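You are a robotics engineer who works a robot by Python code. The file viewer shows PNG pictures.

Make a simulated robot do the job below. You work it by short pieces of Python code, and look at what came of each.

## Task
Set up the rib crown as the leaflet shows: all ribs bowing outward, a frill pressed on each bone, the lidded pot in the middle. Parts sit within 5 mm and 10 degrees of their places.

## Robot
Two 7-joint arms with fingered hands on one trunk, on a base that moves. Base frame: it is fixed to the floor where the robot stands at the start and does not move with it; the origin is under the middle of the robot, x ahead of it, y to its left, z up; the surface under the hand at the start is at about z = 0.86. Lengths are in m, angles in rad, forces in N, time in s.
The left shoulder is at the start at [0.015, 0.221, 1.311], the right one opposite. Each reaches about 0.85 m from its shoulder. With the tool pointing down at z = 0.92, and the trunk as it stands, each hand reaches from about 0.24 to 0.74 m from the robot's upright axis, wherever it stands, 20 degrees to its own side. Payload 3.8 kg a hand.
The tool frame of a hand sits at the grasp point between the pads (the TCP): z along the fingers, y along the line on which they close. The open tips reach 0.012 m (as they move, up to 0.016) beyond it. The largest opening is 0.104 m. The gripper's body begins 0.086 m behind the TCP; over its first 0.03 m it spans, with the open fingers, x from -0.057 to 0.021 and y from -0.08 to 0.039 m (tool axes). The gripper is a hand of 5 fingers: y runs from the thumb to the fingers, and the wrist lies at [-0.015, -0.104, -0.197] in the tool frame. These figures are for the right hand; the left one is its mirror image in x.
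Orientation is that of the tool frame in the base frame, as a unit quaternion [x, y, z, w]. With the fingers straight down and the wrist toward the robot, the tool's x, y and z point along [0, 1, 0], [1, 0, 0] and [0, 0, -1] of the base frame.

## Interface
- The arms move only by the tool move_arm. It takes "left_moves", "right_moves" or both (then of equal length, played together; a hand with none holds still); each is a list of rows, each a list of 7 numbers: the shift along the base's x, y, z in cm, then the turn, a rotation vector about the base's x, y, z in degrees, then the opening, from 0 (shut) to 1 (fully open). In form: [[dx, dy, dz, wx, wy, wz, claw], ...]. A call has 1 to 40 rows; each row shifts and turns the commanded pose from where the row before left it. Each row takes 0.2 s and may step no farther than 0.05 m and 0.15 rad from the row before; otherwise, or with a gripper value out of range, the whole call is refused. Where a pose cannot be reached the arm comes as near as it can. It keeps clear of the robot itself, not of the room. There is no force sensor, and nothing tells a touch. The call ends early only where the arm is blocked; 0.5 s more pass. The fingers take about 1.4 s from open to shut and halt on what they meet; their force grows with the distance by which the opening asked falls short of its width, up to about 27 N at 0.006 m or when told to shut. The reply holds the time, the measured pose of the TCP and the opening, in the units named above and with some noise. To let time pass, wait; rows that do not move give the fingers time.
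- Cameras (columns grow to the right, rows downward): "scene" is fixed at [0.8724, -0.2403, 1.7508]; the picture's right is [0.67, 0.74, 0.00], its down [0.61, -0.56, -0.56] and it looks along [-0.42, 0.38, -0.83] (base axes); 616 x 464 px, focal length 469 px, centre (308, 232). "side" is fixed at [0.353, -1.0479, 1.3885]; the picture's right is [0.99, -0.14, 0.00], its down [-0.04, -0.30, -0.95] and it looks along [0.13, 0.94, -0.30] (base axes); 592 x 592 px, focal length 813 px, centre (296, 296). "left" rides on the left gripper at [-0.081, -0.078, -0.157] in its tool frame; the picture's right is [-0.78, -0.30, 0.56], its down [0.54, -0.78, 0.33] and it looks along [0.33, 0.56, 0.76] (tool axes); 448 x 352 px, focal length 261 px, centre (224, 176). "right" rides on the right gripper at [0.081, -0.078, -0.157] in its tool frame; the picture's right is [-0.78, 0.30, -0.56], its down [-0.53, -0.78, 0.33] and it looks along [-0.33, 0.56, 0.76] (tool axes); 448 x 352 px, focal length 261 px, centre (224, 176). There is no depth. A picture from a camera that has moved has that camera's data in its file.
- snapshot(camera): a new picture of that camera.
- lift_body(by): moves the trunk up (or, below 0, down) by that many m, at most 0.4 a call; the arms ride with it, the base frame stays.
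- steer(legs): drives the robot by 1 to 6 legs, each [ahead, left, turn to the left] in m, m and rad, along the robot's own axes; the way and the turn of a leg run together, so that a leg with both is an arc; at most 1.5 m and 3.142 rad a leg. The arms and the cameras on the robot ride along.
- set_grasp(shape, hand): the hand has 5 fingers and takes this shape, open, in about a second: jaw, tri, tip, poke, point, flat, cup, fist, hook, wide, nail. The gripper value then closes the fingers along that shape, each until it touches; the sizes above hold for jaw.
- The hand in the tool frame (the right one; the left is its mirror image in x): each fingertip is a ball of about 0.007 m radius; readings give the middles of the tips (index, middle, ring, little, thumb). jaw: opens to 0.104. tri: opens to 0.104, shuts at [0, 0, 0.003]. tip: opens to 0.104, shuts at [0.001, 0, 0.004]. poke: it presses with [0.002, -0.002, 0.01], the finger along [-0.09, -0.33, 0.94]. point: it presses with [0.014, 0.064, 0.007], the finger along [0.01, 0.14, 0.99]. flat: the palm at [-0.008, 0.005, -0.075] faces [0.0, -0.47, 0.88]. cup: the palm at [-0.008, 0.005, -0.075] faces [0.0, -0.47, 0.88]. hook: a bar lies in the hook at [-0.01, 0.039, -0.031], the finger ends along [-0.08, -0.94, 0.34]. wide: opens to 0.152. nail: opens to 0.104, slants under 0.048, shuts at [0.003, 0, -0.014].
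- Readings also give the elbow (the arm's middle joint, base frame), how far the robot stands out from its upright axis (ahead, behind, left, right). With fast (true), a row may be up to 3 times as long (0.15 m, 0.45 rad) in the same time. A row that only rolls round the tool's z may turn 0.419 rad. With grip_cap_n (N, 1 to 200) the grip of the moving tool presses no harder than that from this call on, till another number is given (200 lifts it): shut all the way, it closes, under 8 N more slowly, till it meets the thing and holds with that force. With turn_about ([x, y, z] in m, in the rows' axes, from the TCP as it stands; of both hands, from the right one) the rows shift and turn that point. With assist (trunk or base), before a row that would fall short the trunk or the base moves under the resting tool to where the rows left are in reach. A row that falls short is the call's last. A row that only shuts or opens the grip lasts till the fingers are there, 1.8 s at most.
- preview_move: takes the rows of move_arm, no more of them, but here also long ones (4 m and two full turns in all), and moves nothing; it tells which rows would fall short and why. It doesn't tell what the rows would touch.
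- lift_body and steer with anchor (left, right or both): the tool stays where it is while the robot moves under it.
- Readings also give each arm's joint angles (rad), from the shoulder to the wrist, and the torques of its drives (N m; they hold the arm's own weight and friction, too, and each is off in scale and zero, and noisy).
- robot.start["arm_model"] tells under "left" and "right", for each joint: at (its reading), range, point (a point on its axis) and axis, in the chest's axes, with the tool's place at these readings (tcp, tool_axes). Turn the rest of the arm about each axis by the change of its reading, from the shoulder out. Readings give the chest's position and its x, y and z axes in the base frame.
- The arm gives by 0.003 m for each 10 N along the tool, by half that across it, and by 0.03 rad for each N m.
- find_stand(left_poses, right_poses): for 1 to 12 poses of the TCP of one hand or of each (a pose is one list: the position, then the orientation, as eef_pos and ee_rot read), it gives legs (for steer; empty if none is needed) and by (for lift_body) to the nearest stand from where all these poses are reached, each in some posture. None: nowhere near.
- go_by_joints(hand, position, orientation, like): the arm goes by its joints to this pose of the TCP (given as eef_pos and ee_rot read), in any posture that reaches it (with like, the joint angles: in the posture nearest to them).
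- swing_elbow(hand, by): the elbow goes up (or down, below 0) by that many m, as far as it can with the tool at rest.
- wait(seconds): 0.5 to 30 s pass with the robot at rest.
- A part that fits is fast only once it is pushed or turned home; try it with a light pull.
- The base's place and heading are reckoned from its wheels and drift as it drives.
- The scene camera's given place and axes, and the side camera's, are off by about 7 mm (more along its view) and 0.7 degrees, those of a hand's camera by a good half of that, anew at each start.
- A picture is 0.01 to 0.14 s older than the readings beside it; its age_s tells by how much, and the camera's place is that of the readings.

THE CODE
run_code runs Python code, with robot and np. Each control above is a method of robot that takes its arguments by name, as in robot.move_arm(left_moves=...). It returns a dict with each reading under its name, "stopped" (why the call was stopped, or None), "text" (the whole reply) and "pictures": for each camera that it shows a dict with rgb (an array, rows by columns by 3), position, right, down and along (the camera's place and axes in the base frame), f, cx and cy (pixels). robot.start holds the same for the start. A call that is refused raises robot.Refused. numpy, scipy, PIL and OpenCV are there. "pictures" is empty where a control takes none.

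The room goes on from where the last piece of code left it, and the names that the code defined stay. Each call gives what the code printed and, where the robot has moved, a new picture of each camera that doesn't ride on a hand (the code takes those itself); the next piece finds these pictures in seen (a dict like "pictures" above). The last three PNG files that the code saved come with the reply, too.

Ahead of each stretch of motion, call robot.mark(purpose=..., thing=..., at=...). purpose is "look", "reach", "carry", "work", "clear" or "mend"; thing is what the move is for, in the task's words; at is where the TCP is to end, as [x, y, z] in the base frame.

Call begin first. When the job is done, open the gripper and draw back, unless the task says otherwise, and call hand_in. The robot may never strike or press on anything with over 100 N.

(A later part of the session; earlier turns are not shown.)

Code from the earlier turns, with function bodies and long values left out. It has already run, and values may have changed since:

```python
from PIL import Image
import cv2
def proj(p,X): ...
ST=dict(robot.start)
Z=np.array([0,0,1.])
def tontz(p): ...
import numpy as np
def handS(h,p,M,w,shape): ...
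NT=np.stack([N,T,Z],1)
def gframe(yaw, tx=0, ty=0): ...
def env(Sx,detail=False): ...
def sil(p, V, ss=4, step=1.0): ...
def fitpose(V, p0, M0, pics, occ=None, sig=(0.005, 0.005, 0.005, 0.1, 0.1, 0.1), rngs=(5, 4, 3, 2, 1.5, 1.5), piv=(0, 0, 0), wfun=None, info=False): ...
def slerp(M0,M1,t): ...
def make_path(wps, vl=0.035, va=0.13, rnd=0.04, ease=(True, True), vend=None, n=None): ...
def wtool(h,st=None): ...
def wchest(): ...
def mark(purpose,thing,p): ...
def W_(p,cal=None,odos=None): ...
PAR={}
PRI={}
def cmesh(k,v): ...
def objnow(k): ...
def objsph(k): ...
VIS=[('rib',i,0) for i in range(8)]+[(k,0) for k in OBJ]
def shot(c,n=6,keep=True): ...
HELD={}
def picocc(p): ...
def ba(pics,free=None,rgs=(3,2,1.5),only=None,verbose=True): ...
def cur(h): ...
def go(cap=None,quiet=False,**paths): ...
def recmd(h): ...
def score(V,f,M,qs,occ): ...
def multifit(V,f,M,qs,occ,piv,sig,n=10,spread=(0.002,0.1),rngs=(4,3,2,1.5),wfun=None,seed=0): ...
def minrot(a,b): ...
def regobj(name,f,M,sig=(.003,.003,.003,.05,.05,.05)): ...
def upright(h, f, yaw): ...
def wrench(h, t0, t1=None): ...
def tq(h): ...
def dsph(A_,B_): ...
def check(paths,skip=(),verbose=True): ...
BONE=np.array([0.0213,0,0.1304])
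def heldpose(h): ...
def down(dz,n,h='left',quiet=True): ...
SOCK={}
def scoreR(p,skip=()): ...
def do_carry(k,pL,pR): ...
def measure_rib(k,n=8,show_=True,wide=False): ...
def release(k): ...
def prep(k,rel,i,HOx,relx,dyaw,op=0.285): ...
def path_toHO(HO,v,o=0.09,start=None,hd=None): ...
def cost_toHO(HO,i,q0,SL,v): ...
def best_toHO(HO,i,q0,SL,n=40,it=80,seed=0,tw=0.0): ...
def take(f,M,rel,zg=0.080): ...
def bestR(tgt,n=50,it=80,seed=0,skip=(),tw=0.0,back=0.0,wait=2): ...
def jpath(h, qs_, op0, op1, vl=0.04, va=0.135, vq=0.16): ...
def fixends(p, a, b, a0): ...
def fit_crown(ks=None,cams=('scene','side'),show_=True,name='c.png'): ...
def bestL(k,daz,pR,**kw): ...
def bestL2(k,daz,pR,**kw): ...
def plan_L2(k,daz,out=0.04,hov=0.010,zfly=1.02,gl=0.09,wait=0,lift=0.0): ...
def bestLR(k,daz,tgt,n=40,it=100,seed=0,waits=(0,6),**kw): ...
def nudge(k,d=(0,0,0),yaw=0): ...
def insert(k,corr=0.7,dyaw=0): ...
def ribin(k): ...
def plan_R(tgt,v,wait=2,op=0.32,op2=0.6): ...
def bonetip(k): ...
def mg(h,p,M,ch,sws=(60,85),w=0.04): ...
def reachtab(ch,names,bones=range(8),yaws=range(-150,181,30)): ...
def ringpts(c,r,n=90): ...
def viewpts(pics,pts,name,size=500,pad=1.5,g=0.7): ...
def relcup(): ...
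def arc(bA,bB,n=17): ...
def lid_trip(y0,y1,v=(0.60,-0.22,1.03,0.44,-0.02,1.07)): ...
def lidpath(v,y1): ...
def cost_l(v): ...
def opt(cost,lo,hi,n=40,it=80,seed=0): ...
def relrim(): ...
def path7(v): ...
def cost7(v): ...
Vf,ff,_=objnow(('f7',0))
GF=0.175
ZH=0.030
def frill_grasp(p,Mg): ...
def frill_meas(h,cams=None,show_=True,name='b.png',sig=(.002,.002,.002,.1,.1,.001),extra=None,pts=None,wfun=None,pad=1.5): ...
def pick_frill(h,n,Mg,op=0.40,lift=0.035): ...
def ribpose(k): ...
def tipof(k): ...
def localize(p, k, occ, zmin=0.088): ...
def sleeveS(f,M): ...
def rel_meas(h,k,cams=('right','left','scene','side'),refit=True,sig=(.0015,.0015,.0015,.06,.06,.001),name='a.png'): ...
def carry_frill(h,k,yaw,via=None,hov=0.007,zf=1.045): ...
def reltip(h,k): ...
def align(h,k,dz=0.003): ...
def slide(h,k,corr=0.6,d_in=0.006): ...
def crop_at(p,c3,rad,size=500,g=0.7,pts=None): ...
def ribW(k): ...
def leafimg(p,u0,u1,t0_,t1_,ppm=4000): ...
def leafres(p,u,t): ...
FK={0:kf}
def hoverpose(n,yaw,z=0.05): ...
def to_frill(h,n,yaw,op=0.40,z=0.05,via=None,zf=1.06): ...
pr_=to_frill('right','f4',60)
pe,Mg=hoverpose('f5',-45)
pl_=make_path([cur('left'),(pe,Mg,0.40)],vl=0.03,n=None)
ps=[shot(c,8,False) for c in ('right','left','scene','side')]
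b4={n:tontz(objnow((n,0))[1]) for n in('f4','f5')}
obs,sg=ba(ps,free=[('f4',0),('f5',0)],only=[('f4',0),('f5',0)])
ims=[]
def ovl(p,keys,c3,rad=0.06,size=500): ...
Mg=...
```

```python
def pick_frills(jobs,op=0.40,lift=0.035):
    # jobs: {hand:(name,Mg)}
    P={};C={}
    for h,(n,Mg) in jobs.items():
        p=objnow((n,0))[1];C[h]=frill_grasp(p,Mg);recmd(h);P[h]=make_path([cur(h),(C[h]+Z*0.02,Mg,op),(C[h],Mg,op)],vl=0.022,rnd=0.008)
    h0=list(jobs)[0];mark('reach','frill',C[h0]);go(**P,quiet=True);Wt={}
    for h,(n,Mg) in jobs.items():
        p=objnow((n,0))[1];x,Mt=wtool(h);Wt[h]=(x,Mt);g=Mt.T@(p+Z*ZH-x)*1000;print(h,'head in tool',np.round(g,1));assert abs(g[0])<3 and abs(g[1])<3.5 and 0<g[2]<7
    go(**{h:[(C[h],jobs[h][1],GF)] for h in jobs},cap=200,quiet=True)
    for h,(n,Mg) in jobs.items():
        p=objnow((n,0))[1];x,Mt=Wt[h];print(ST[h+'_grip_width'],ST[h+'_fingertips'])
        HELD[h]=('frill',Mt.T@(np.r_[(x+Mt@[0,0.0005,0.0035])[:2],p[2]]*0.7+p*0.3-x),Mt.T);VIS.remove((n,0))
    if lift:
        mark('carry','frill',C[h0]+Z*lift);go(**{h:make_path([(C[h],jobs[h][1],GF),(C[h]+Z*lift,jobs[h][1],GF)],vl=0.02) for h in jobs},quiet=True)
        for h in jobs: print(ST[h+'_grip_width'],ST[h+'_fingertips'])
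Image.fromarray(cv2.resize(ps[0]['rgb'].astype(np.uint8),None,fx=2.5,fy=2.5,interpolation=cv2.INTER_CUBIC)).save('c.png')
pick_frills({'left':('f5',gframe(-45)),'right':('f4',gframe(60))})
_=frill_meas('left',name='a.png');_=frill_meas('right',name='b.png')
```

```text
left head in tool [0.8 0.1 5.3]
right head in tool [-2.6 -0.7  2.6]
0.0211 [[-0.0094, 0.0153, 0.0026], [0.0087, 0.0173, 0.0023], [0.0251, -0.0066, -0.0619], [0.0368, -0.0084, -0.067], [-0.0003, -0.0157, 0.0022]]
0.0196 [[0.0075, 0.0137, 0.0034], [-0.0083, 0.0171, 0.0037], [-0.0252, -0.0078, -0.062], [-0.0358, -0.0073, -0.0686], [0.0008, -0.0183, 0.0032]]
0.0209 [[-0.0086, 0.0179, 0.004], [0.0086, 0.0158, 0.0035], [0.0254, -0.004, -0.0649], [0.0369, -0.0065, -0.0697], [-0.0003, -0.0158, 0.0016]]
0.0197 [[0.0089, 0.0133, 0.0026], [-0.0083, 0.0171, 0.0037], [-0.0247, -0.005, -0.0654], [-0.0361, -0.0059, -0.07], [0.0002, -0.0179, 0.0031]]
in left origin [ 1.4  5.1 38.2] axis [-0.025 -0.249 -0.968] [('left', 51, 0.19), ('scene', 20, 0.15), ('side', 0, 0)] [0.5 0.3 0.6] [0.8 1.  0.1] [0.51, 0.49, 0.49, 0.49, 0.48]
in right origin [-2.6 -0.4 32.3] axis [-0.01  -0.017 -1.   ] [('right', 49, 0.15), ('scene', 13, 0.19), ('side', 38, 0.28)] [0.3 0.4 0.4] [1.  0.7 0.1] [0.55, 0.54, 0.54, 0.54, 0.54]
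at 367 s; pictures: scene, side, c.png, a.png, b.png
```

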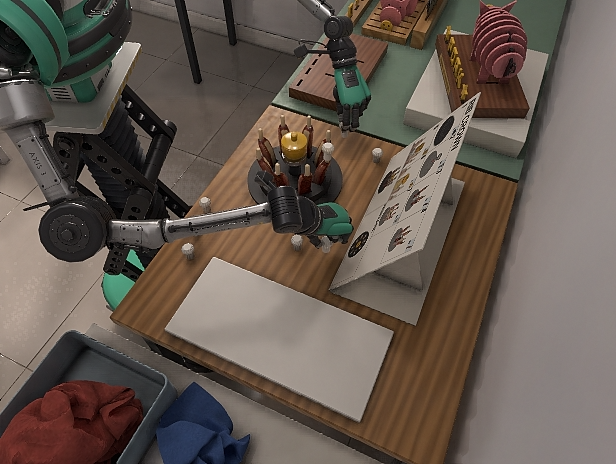

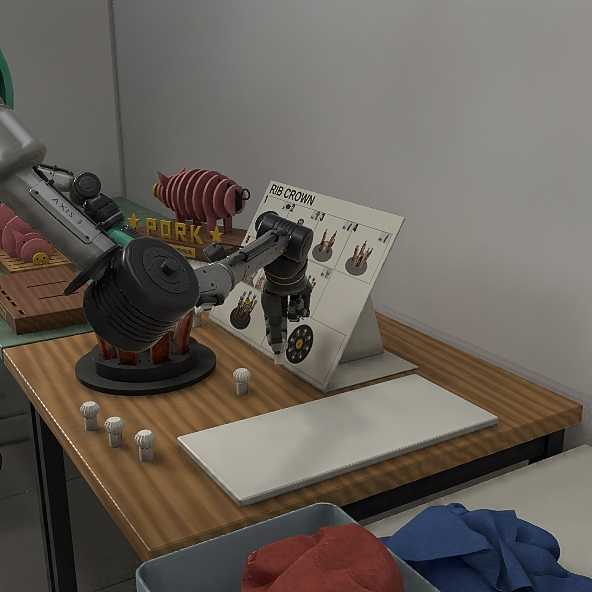

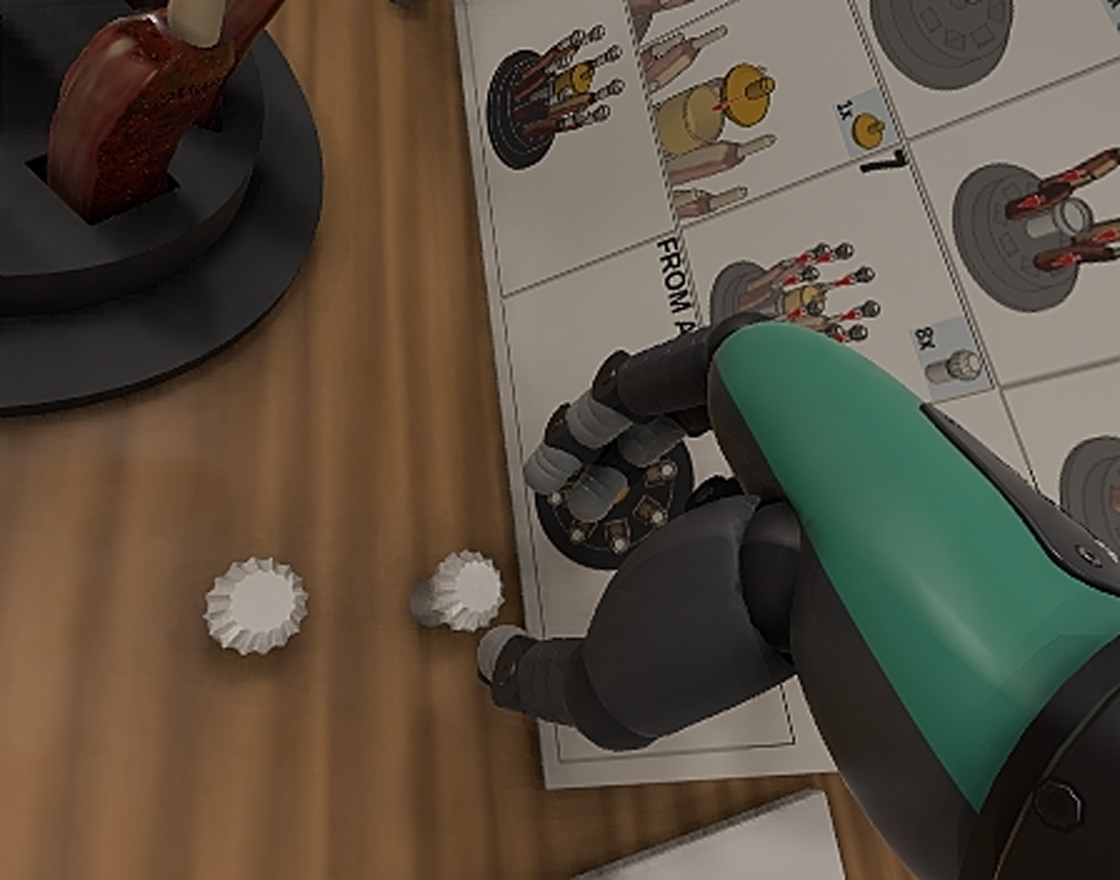

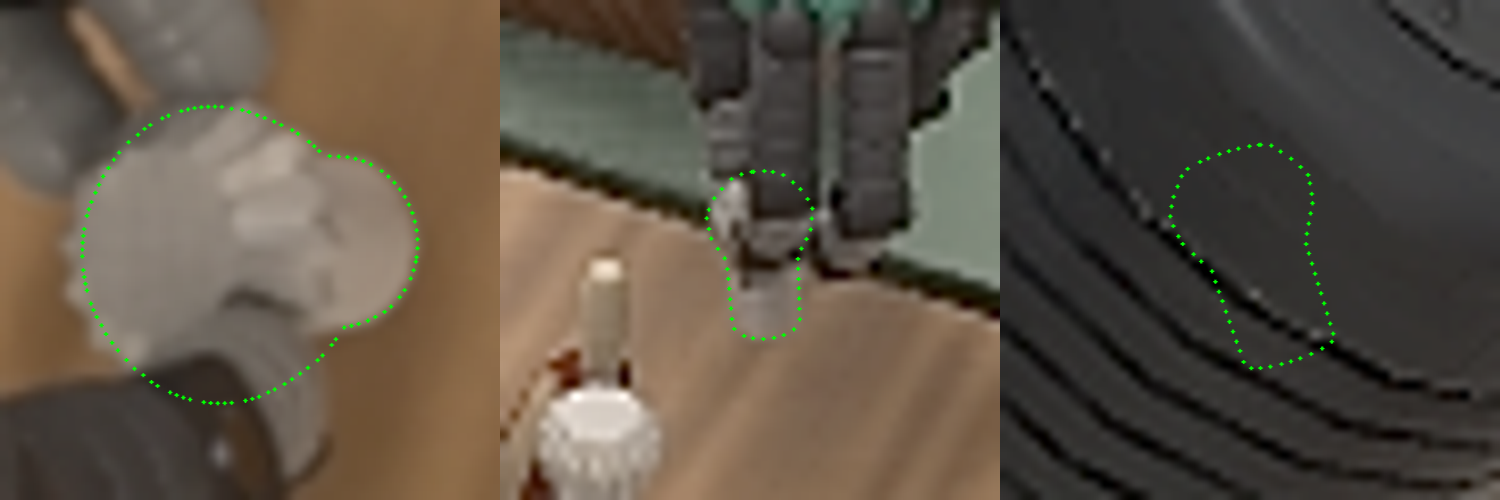

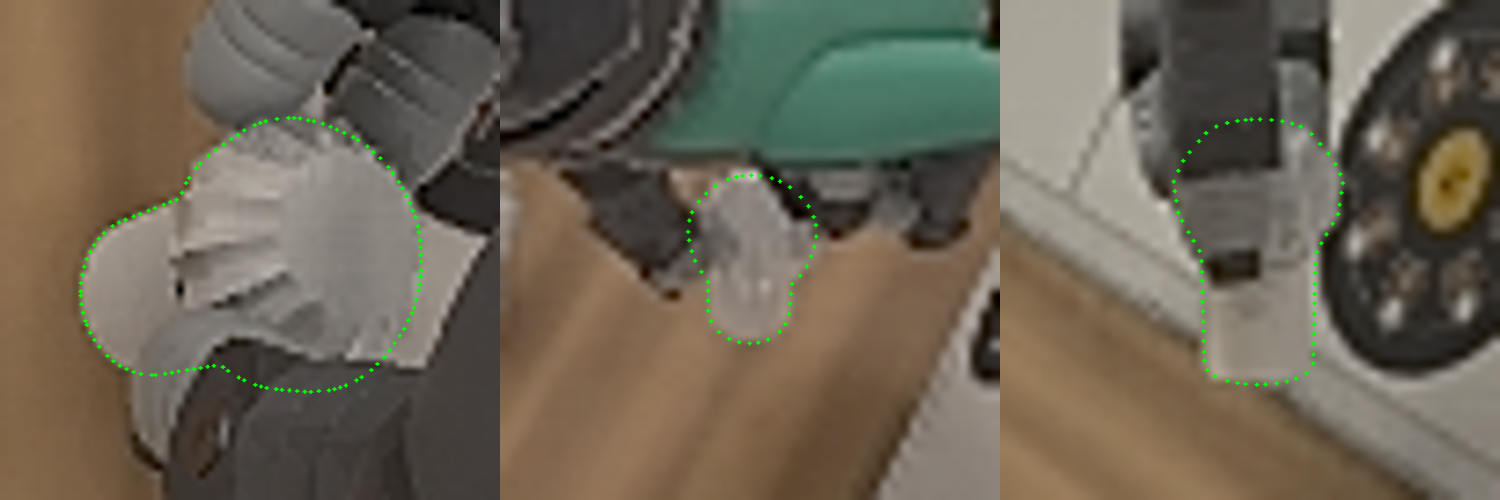

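```python
ch=wchest()
for k in(7,6):
    print(k,[(y,round(float(mg('right',upright('right',tipof(k)-Z*0.02,y)[0],upright('right',tipof(k)-Z*0.02,y)[1],ch,sws=(45,))),2)) for y in(30,45,60,75,90,105,120)])
for k in(1,2,3):
    print(k,[(y,round(float(mg('left',upright('left',tipof(k)-Z*0.02,y)[0],upright('left',tipof(k)-Z*0.02,y)[1],ch,sws=(85,))),2)) for y in(-90,-75,-60,-45,-30,-15,0)])
pr_=carry_frill('right',7,60)
x,M_,o=cur('left');pw,Mw=upright('left',np.r_[heldpose('left')[0][:2],1.0],-45)
pl_=make_path([cur('left'),(pw,Mw,o)],vl=0.03)
print(check({'right':pr_,'left':pl_},skip=[SOCK[7]]))
```

```text
7 [(30, 0.57), (45, 0.59), (60, 0.64), (75, 0.72), (90, 0.69), (105, 0.59), (120, 0.47)]
6 [(30, 0.33), (45, 0.35), (60, 0.39), (75, 0.46), (90, 0.55), (105, 0.58), (120, 0.46)]
1 [(-90, 0.59), (-75, 0.69), (-60, 0.77), (-45, 0.81), (-30, 0.83), (-15, 0.84), (0, 0.84)]
2 [(-90, 0.74), (-75, 0.83), (-60, 0.9), (-45, 0.89), (-30, 0.84), (-15, 0.79), (0, 0.76)]
3 [(-90, 0.79), (-75, 0.75), (-60, 0.69), (-45, 0.63), (-30, 0.59), (-15, 0.55), (0, 0.52)]
right 11 {'parts': (0.027, 10), 'jm': (0.587, 8)} [ 0.53  0.57 -0.62  1.91  0.77 -1.32  0.05] 44
  held clear [0.043 0.078 0.116 0.074 0.04  0.038]
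left 7 {'jm': (0.901, 6)} [ 1.46  0.55 -1.66  1.22  1.75 -1.06 -0.52] 94
  held clear [0.034 0.076 0.089 0.091]
  hands apart min 0.133 at 8
True
at 367 s; pictures: scene, side
```

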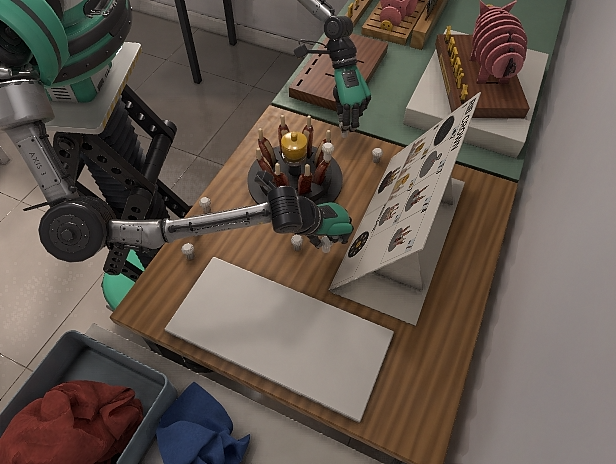

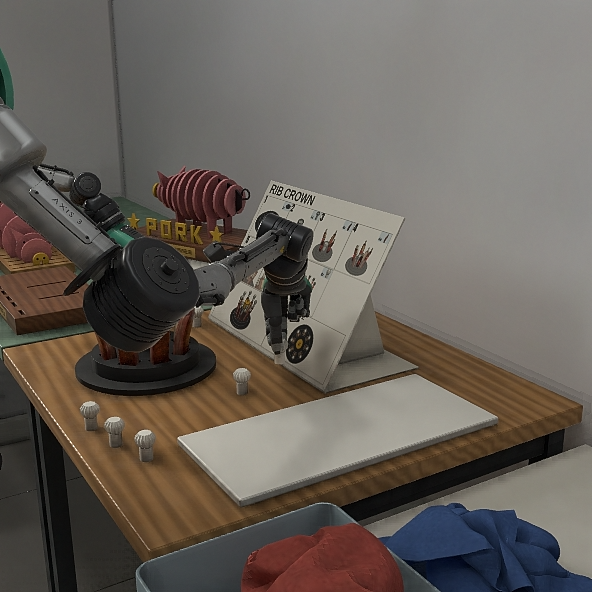

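```python
mark('carry','frill',pr_[-1][0]);go(right=pr_,left=pl_)
rel_meas('right',7)
```

```text
right t 369.7 ntz [0.415  0.0736 1.0405] w 0.0192 q [ 0.53  0.57 -0.62  1.92  0.76 -1.33  0.06] sw 44 chest z 1.3473
   err mm [-1.8  0.9 -0. ] deg [-0.21 -0.06 -0.2 ]
left t 369.7 ntz [0.4251 0.2921 1.0392] w 0.0211 q [ 1.46  0.55 -1.66  1.21  1.74 -1.06 -0.52] sw 93 chest z 1.3473
   err mm [1.4 0.3 0.9] deg [ 0.17 -0.01 -0.37]
tip moved [ 0.4 -0.5 -0.2]
[('right', [-0.7, 0.1], 71), ('scene', [0.1, -0.8], 46)]
[('right', 47, 0.22), ('scene', 27, 0.28)] [0.4 0.5 0.5] [0.54, 0.54, 0.53, 0.53, 0.53] in hand [-4.  -0.7 33.1]
frill foot rel tip [-1.1  0.3  6.4] axis [-0.008  0.035  0.999] bone axis [0.003 0.006 1.   ]
at 370 s; pictures: scene, side, a.png
```

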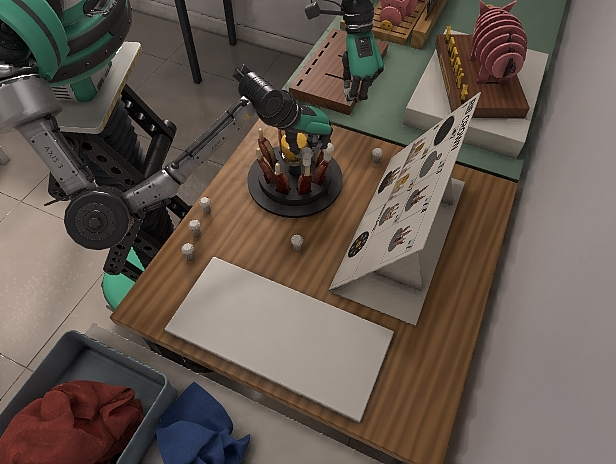

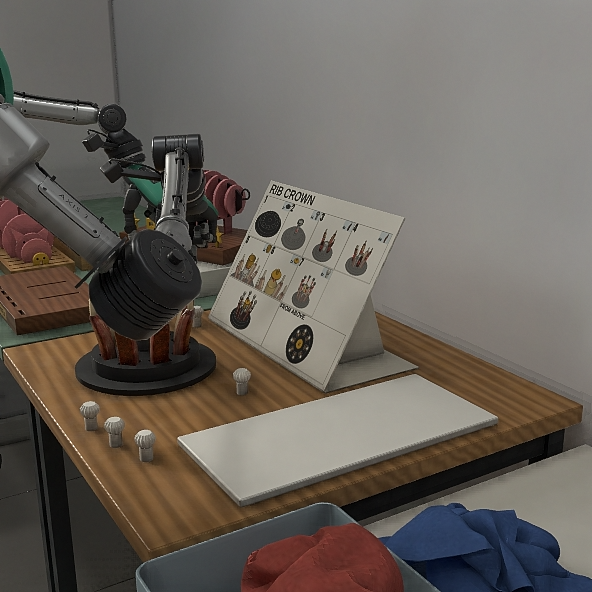

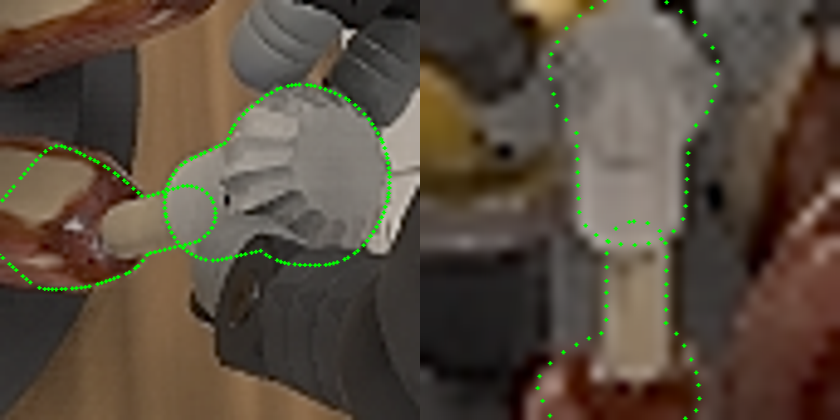

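```python
def put_on(h,k,over=0.006,dhome=0.0185):
    x=cur(h)[0];mark('work','frill',x-Z*(reltip(h,k)[2]/1000+dhome))
    align(h,k,0.003);t0,w=slide(h,k)
    assert abs(w[0][2])<5 and np.hypot(*w[0][:2])<5,'caught'
    e=reltip(h,k)/1000;x,M_,o=cur(h);sh=-(NT[:,:2]@e[:2])*0.5;d=e[2]+dhome+over
    go(**{h:[(x+sh*min(1,b*2)-Z*d*b,M_,o) for b in(0.25,0.55,0.8,0.93,1)]},quiet=True)
    print('pressed',reltip(h,k),wrench(h,t0),'cmd-meas z',round((cur(h)[0]-wtool(h)[0])[2]*1000,1),ST[h+'_grip_width'],ST[h+'_fingertips']);return t0
def look_tip(h,k,name='a.png',cams=None,rad=0.035):
    ps=[shot(c,8,False) for c in cams or(h,'scene')];f,M=heldpose(h)
    Image.fromarray(np.hstack([ovl(p,[SOCK[k],f+Vf@M.T],tipof(k)-Z*0.005,rad,500) for p in ps])).save(name);return ps
t0=put_on('right',7)
_=look_tip('right',7)
```

```text
rel tip [-0.3  0.4  3.5]
[-0.7 -0.3 -6.9] (array([-2.5, -4.4,  0.7]), array([ 0.77, -0.43, -0.1 ])) [[0.008, 0.0141, 0.0042], [-0.0083, 0.0171, 0.0037], [-0.0246, -0.0068, -0.0619], [-0.0362, -0.0076, -0.0665], [0.0004, -0.0191, 0.0029]]
Traceback (most recent call last):
  File "code195", line 11, in <module>
    t0=put_on('right',7)
  File "code195", line 4, in put_on
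    assert abs(w[0][2])<5 and np.hypot(*w[0][:2])<5,'caught'
           ^^^^^^^^^^^^^^^^^^^^^^^^^^^^^^^^^^^^^^^^
AssertionError: caught
at 372 s; pictures: scene, side
```

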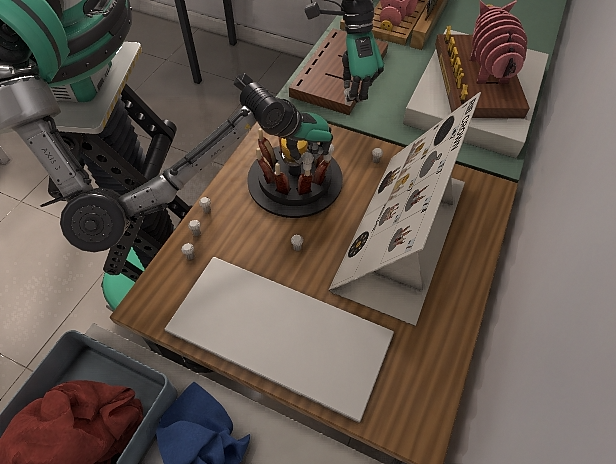

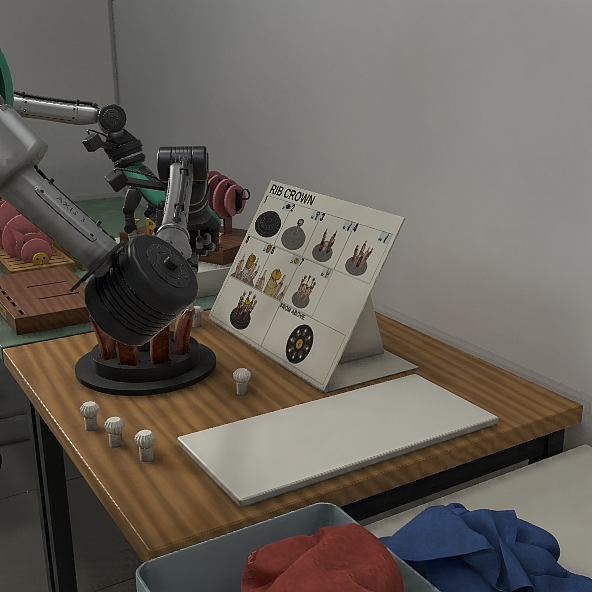

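```python
_=look_tip('right',7,cams=('right','scene','left'))
print(wtool('right')[0]-cur('right')[0])
```

```text
[-0.0007 -0.0003 -0.0004]
at 372 s; pictures: a.png
```

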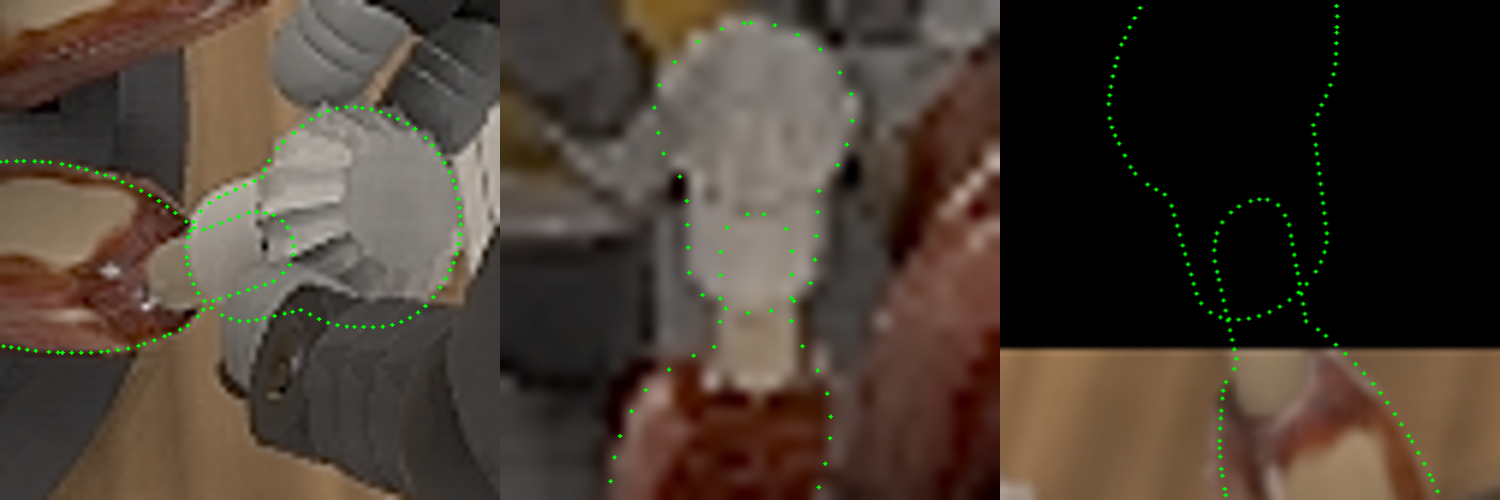

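```python
def press_home(h,k,over=0.006,dhome=0.0185):
    t0=tq(h);e=reltip(h,k)/1000;x,M_,o=cur(h);sh=-(NT[:,:2]@e[:2])*0.5;d=e[2]+dhome+over
    go(**{h:[(x+sh*min(1,b*2)-Z*d*b,M_,o) for b in(0.25,0.55,0.8,0.93,1)]},quiet=True)
    print('pressed',reltip(h,k),wrench(h,t0),'cmd-meas z',round((cur(h)[0]-wtool(h)[0])[2]*1000,1),ST[h+'_grip_width'],ST[h+'_fingertips']);return t0
t0=press_home('right',7)
_=look_tip('right',7)
```

```text
pressed [  0.7  -0.4 -23.1] (array([ 3.6,  5.2, -1.5]), array([-0.93,  0.66,  0.21])) cmd-meas z -1.0 0.0182 [[0.0085, 0.0127, 0.0034], [-0.0091, 0.0143, 0.0035], [-0.0251, -0.0049, -0.0612], [-0.0362, -0.0076, -0.0665], [0.0002, -0.0174, 0.0033]]
at 373 s; pictures: scene, side, a.png
```

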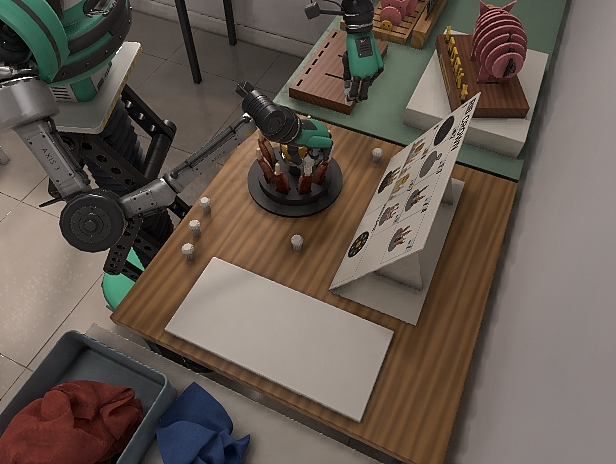

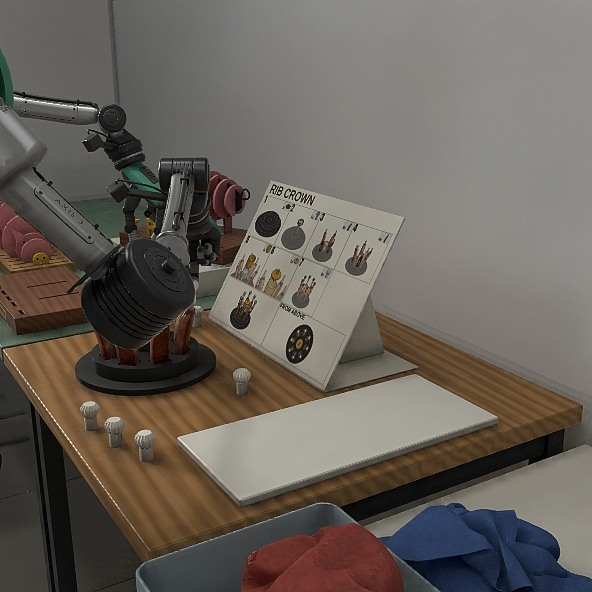

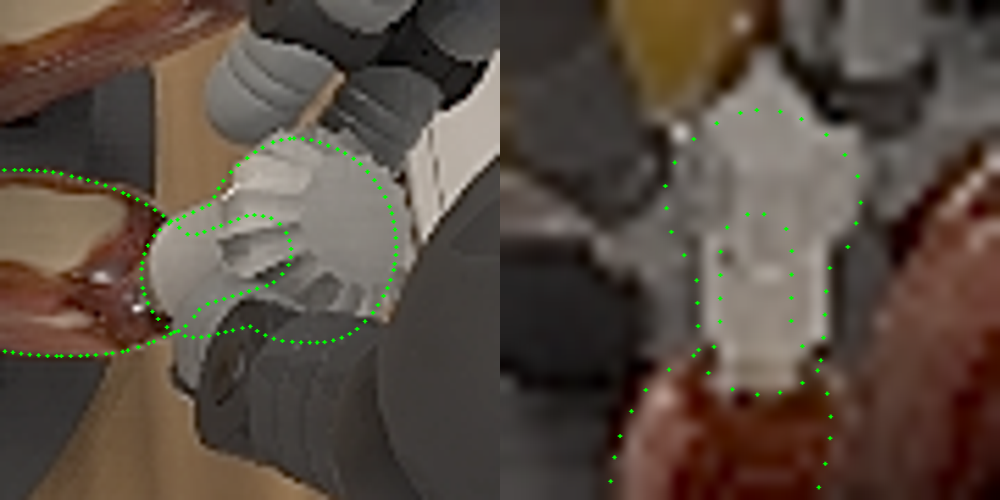

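```python
def depth_meas(h,k,cams=None,name='a.png',dz0=-0.0185,lift=0.0):
    # free fit of frill and rib (both may have risen): returns the frill's depth on the bone and the rib's rise
    ps=[shot(c,8,False) for c in cams or(h,'scene')];qs=[W_(p) for p in ps];oc=picocc({**ps[0],'held':{}});f0,M0=ribpose(k);Vr=cmesh('rib',PAR['ribshape'])
    oth=np.vstack([objsph(j) for j in VIS if j!=SOCK[k]]);best=None
    for up in(0,0.003,0.006) if lift else(0,):
        ff=tipof(k)+Z*(dz0+up);sl=np.c_[ff+np.outer(np.linspace(0.004,0.032,8),Z),np.r_[[0.011]*4,[0.015]*4]]
        r=fitpose(Vr,f0+Z*up,M0,qs,np.vstack([oc,oth,sl]),info=True,piv=np.zeros(3),sig=np.array([.001,.001,.004,.03,.03,.04]),rngs=(3,2,1.5));s=score(Vr,r[0],r[1],qs,np.vstack([oc,oth,sl]))
        if best is None or s>best[0]: best=(s,r)
    fr,Mr=best[1][:2];tip=fr+Mr@BONE
    f,M,st_,sg,sc_=multifit(Vf,tip+Z*dz0,minrot(Z,Mr[:,2]),qs,oc,[0,0,0.01],(.0015,.0015,.004,.05,.05,.001),8,(0.002,0.02),(3,2,1.5))
    print('rib rise %.1f (sig %.1f)'%((fr-f0)[2]*1000,best[1][3][2]*1000),'frill rel tip',np.round((f-tip)@NT*1000,1),'frill foot z %.4f (sig %.1f)'%(f[2],sg[2]*1000),'axis',np.round(M[:,2]@NT,3),sc_)
    Image.fromarray(np.hstack([ovl(p,[fr+Vr@Mr.T,f+Vf@M.T],tip-Z*0.02,0.05,500) for p in ps])).save(name);return f,M,fr,Mr,ps
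f,M,fr,Mr,psA=depth_meas('right',7,name='a.png')
x,M_,o=cur('right');mark('work','frill',x+Z*0.009)
down(-0.009,3,'right');print(ST['right_grip_width'],wtool('right')[0]-x)
f2,M2,fr2,Mr2,psB=depth_meas('right',7,name='b.png',lift=1)
```

```text
rib rise -2.1 (sig 0.7) frill rel tip [  1.7   0.7 -18.1] frill foot z 0.9811 (sig 0.6) axis [0.016 0.009 1.   ] [0.5, 0.49, 0.49, 0.49, 0.49]
0.0174 [0.0006 0.0002 0.0087]
rib rise 3.3 (sig 0.7) frill rel tip [  0.6   0.2 -15.5] frill foot z 0.9891 (sig 0.5) axis [0.001 0.018 1.   ] [0.5, 0.5, 0.5, 0.49, 0.49]
at 374 s; pictures: scene, side, a.png, b.png
```

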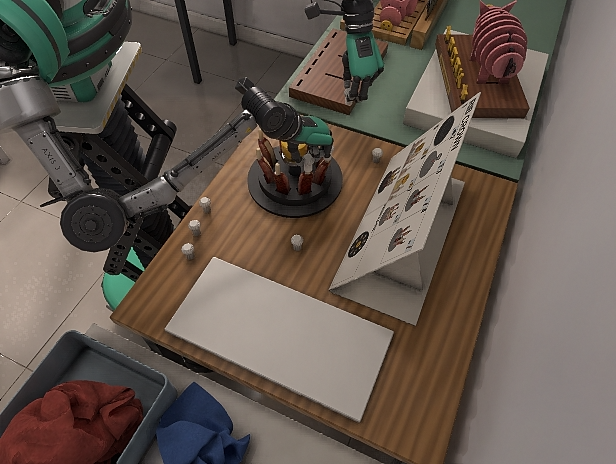

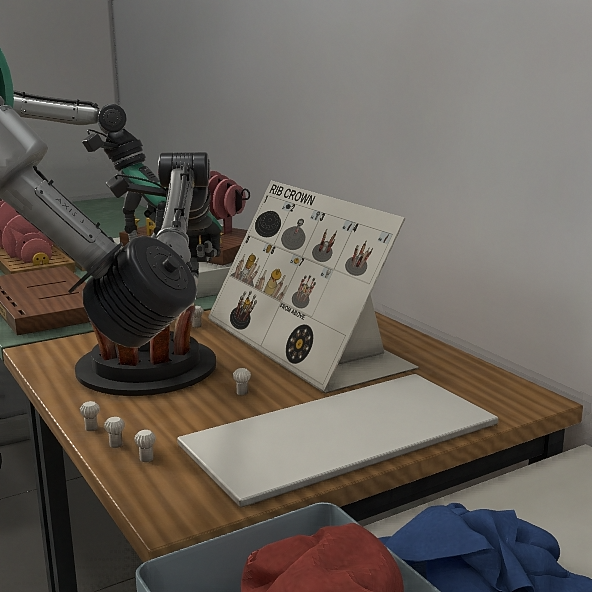

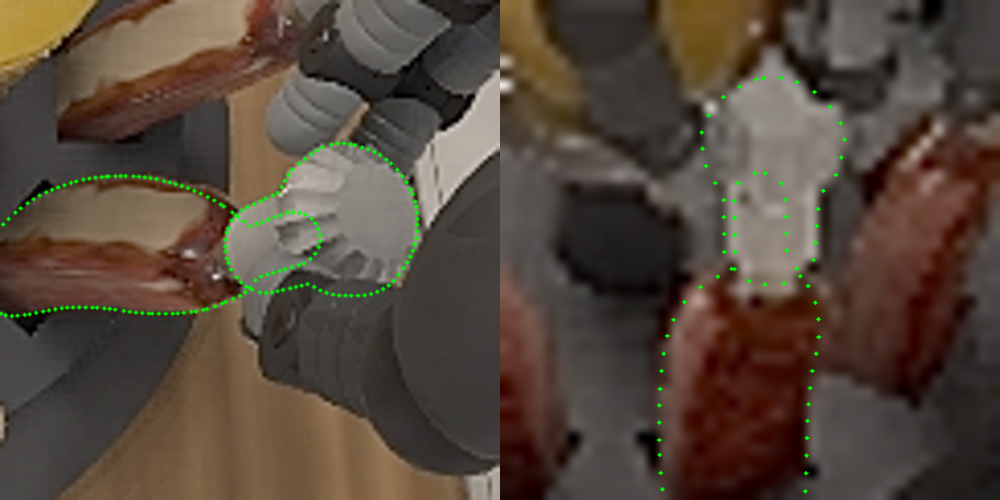

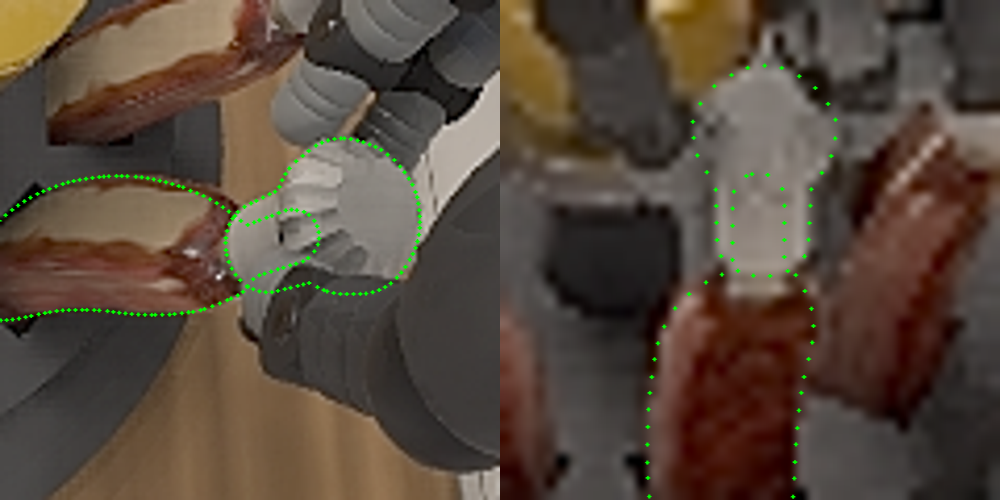

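```python
def cmp_pull(pa,pb,c3,name='a.png',r=(60,22)):
    rows=[]
    for (a,b),rr in zip(zip(pa,pb),r):
        c=proj(W_(a),c3[None])[0].astype(int);ims=[]
        for p in(a,b):
            im=p['rgb'][max(0,c[1]-rr):c[1]+rr,max(0,c[0]-rr):c[0]+rr].astype(np.float32);im=cv2.resize(im,(480,480),interpolation=cv2.INTER_CUBIC);im=(np.clip(im/255,0,1)**0.7*255).astype(np.uint8)
            im[::40,:,1]=np.minimum(255,im[::40,:,1].astype(int)+50);im[:,::40,1]=np.minimum(255,im[:,::40,1].astype(int)+50);ims.append(im)
        rows.append(np.hstack(ims))
    Image.fromarray(np.vstack(rows)).save(name)
cmp_pull(psA,psB,tipof(7)-Z*0.028)
```

```text
at 374 s; pictures: a.png
```

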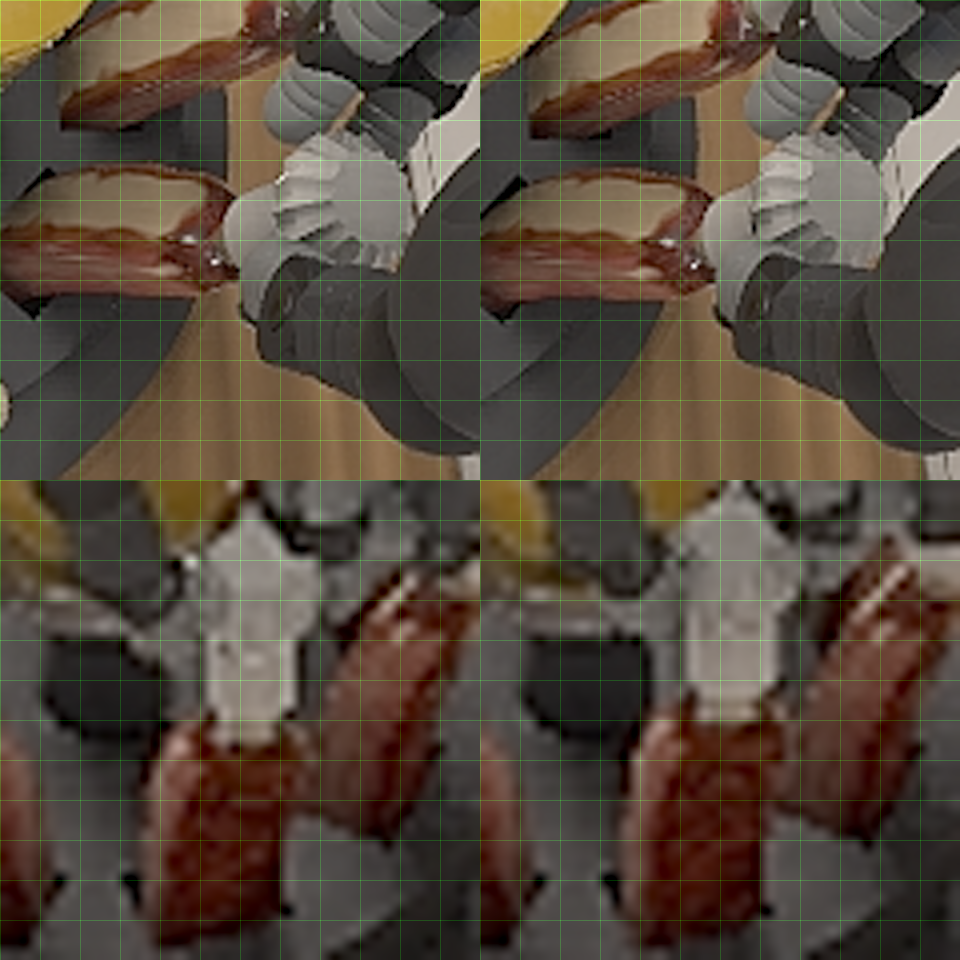

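```python
def set_back(h,k,n,dz,op=0.40):
    x,M_,o=cur(h);mark('work','frill',x-Z*dz);down(dz,3,h)
    x,M_,o=cur(h);mark('clear','frill',x+Z*0.05);go(**{h:[(x,M_,op)]},quiet=True);HELD.pop(h)
    FK[k]=regobj(n,tipof(k)-Z*0.018,ribpose(k)[1],sig=(.002,.002,.004,.06,.06,.001));VIS.append(FK[k])
set_back('right',7,'f4',0.0075)
_=frill_meas('left',cams=('left','scene','right'),name='a.png',sig=(.002,.002,.002,.15,.15,.001))
```

```text
in left origin [ 2.9  5.5 37.3] axis [-0.074 -0.243 -0.967] [('left', 48, 0.18), ('scene', 19, 0.45), ('right', 33, 0.16)] [0.5 0.3 0.4] [0.7 1.1 0.1] [0.51, 0.51, 0.51, 0.5, 0.5]
at 377 s; pictures: scene, side, a.png
```

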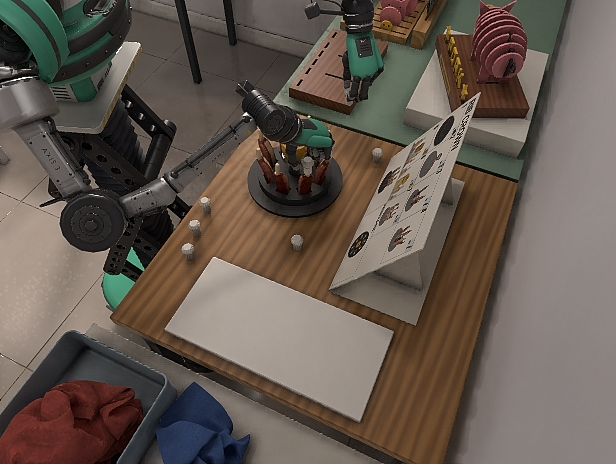

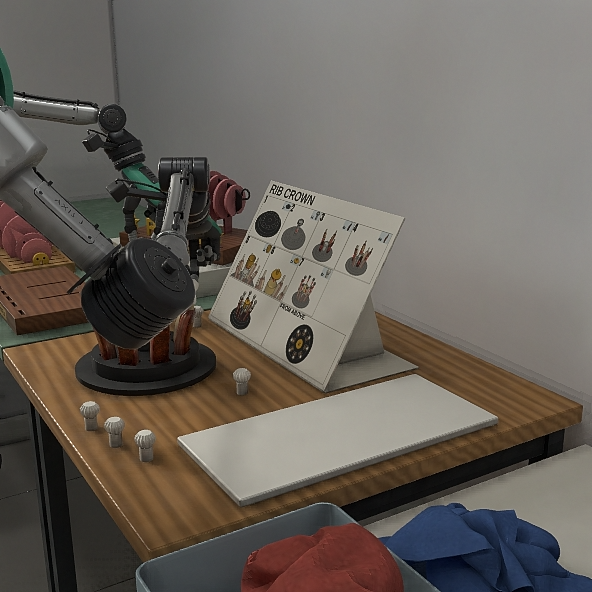

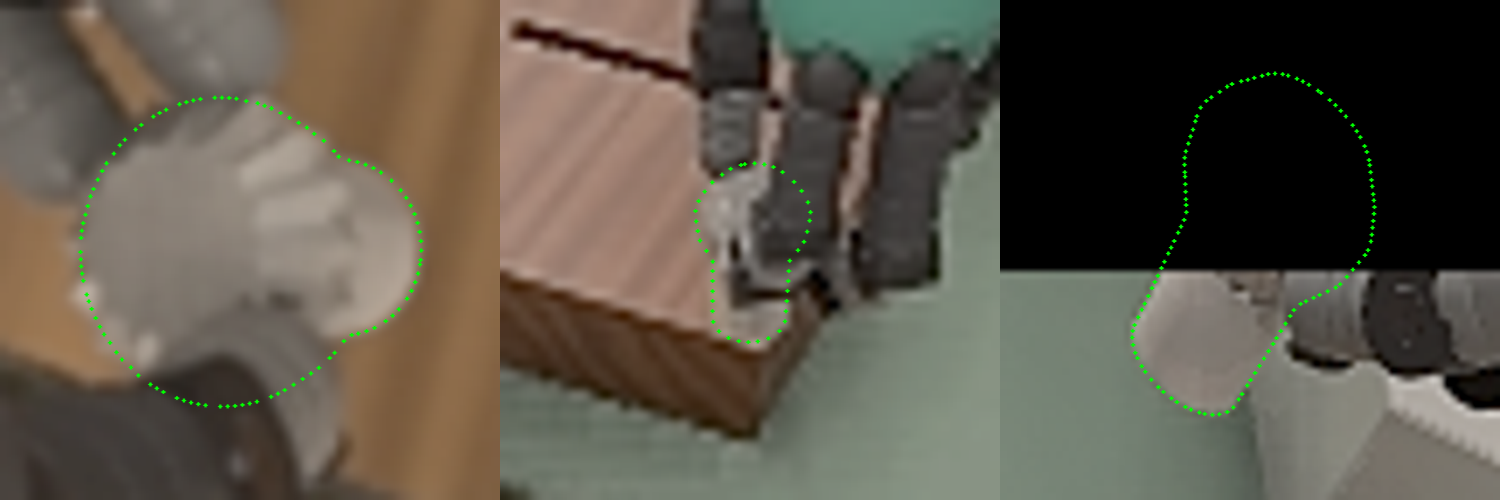

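```python
def leave_to_frill(h,n,yaw,op=0.40,z=0.05,up=0.058,via=None):
    x,M_,o=cur(h);pe,Mg=hoverpose(n,yaw,z);d=(pe-x)*[1,1,0]
    W=[(x,M_,o),(x+Z*up,M_,op)]
    W+=[(v,slerp(M_,Mg,a),op) for v,a in via] if via is not None else[(np.r_[(x+d*0.7)[:2],x[2]+up-0.012],slerp(M_,Mg,0.7),op)]
    W+=[(pe+Z*0.035,Mg,op),(pe,Mg,op)]
    return make_path(W,vl=0.04,va=0.135,rnd=0.022)
recmd('right');recmd('left')
pr_=leave_to_frill('right','f3',75)
pl_=carry_frill('left',1,-45);pl_=[cur('left')]*3+pl_
print(check({'right':pr_},skip=[FK[7]]),check({'right':pr_,'left':pl_},skip=[SOCK[1],FK[7]]))
S=objsph(FK[7]);print([round(dsph(handS('right',p,M,o*.104,'tri'),S),3) for p,M,o in pr_])
```

```text
right 10 {'parts': (0.01, 0), 'jm': (0.579, 2)} [ 0.31  0.78 -0.45  1.68  1.2  -1.08 -0.66] 55
  hands apart min 0.128 at 1
right 10 {'parts': (0.01, 0), 'jm': (0.579, 2)} [ 0.31  0.78 -0.45  1.68  1.2  -1.08 -0.66] 55
left 10 {'parts': (0.03, 9), 'jm': (0.811, 9)} [ 1.48  0.41 -1.68  1.3   1.7  -1.03 -0.26] 93
  held clear [0.093 0.093 0.077 0.061 0.044]
  hands apart min 0.128 at 1
True True
[0.006, 0.02, 0.03, 0.029, 0.046, 0.052, 0.06, 0.065, 0.068, 0.069]
at 377 s; pictures: scene, side
```

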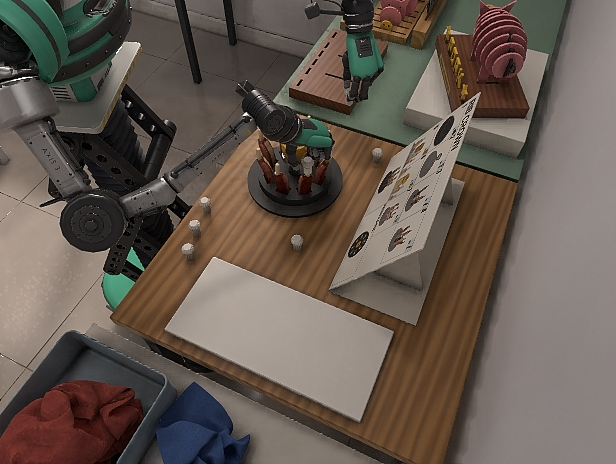

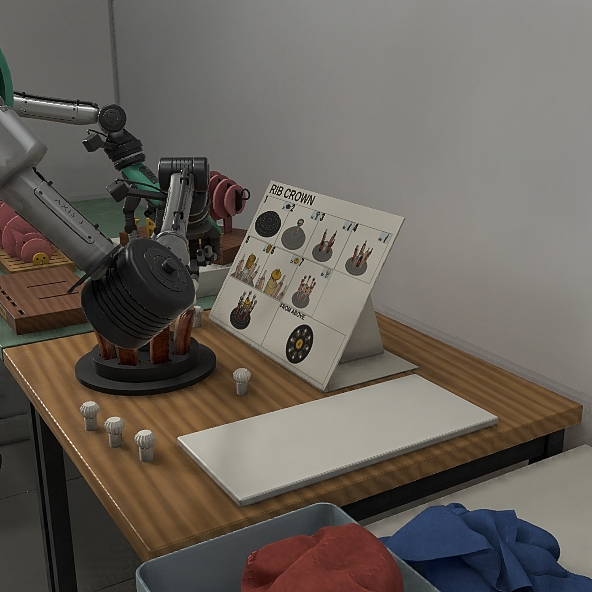

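```python
mark('carry','frill',pl_[-1][0]);go(right=pr_,left=pl_)
rel_meas('left',1)
```

```text
right t 379.3 ntz [ 0.4494 -0.0479  0.9463] w 0.0401 q [ 0.3   0.78 -0.45  1.69  1.2  -1.09 -0.65] sw 55 chest z 1.3431
   err mm [0.1 0.9 1.4] deg [ 0.11 -0.04  0.06]
left t 379.3 ntz [0.4188 0.1839 1.0449] w 0.0205 q [ 1.49  0.42 -1.68  1.32  1.7  -1.03 -0.25] sw 94 chest z 1.3431
   err mm [-2.1 -0.6 -0.9] deg [-0.06 -0.06  0.13]
tip moved [ 0.   0.4 -0. ]
[('left', [0.1, 0.1], 34), ('scene', [-0.0, -0.0], 45)]
[('left', 54, 0.43), ('scene', 18, 0.36)] [0.5 0.4 0.6] [0.43, 0.43, 0.42, 0.42, 0.42] in hand [ 1.8  5.4 36.1]
frill foot rel tip [-2.7 -1.8  7.4] axis [0.018 0.045 0.999] bone axis [-0.007 -0.012  1.   ]
at 379 s; pictures: scene, side, a.png
```

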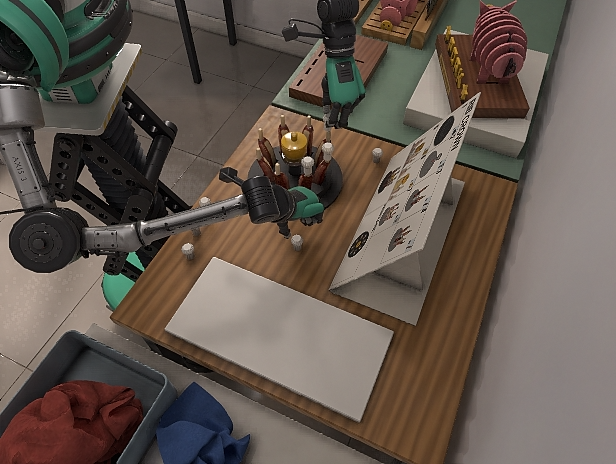

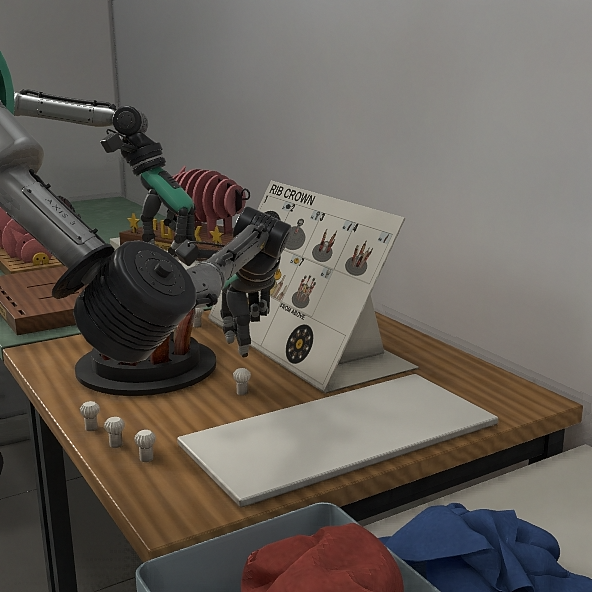

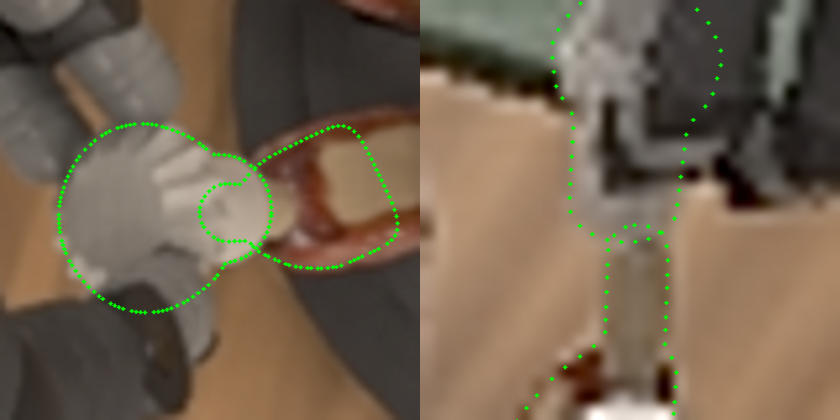

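```python
kd,hp,hM=HELD['left'];ax=hM[:,2]*0.5+np.array([-0.05,-0.246,-0.967])*0.5;ax/=np.linalg.norm(ax)
HELD['left']=(kd,np.array([2.1,5.4,36.5])/1000,minrot(hM[:,2],ax)@hM)
def start_on(h,k):
    x=cur(h)[0];mark('work','frill',x-Z*(reltip(h,k)[2]/1000+0.0185))
    align(h,k,0.003);t0,w=slide(h,k);print('lag',np.round((wtool(h)[0]-cur(h)[0])@NT*1000,1));return w
w=start_on('left',1)
_=look_tip('left',1)
```

```text
rel tip [-0.6  0.7  2.1]
[ 0.3  0.7 -5. ] (array([-3.9,  0.9,  0.8]), array([-0.14, -0.83,  0.25])) [[-0.0085, 0.0173, 0.0041], [0.0079, 0.0176, 0.0032], [0.0248, -0.0051, -0.0647], [0.0369, -0.0065, -0.0697], [-0.001, -0.0166, 0.0034]]
lag [0.2 1.2 0.1]
at 381 s; pictures: scene, side, a.png
```

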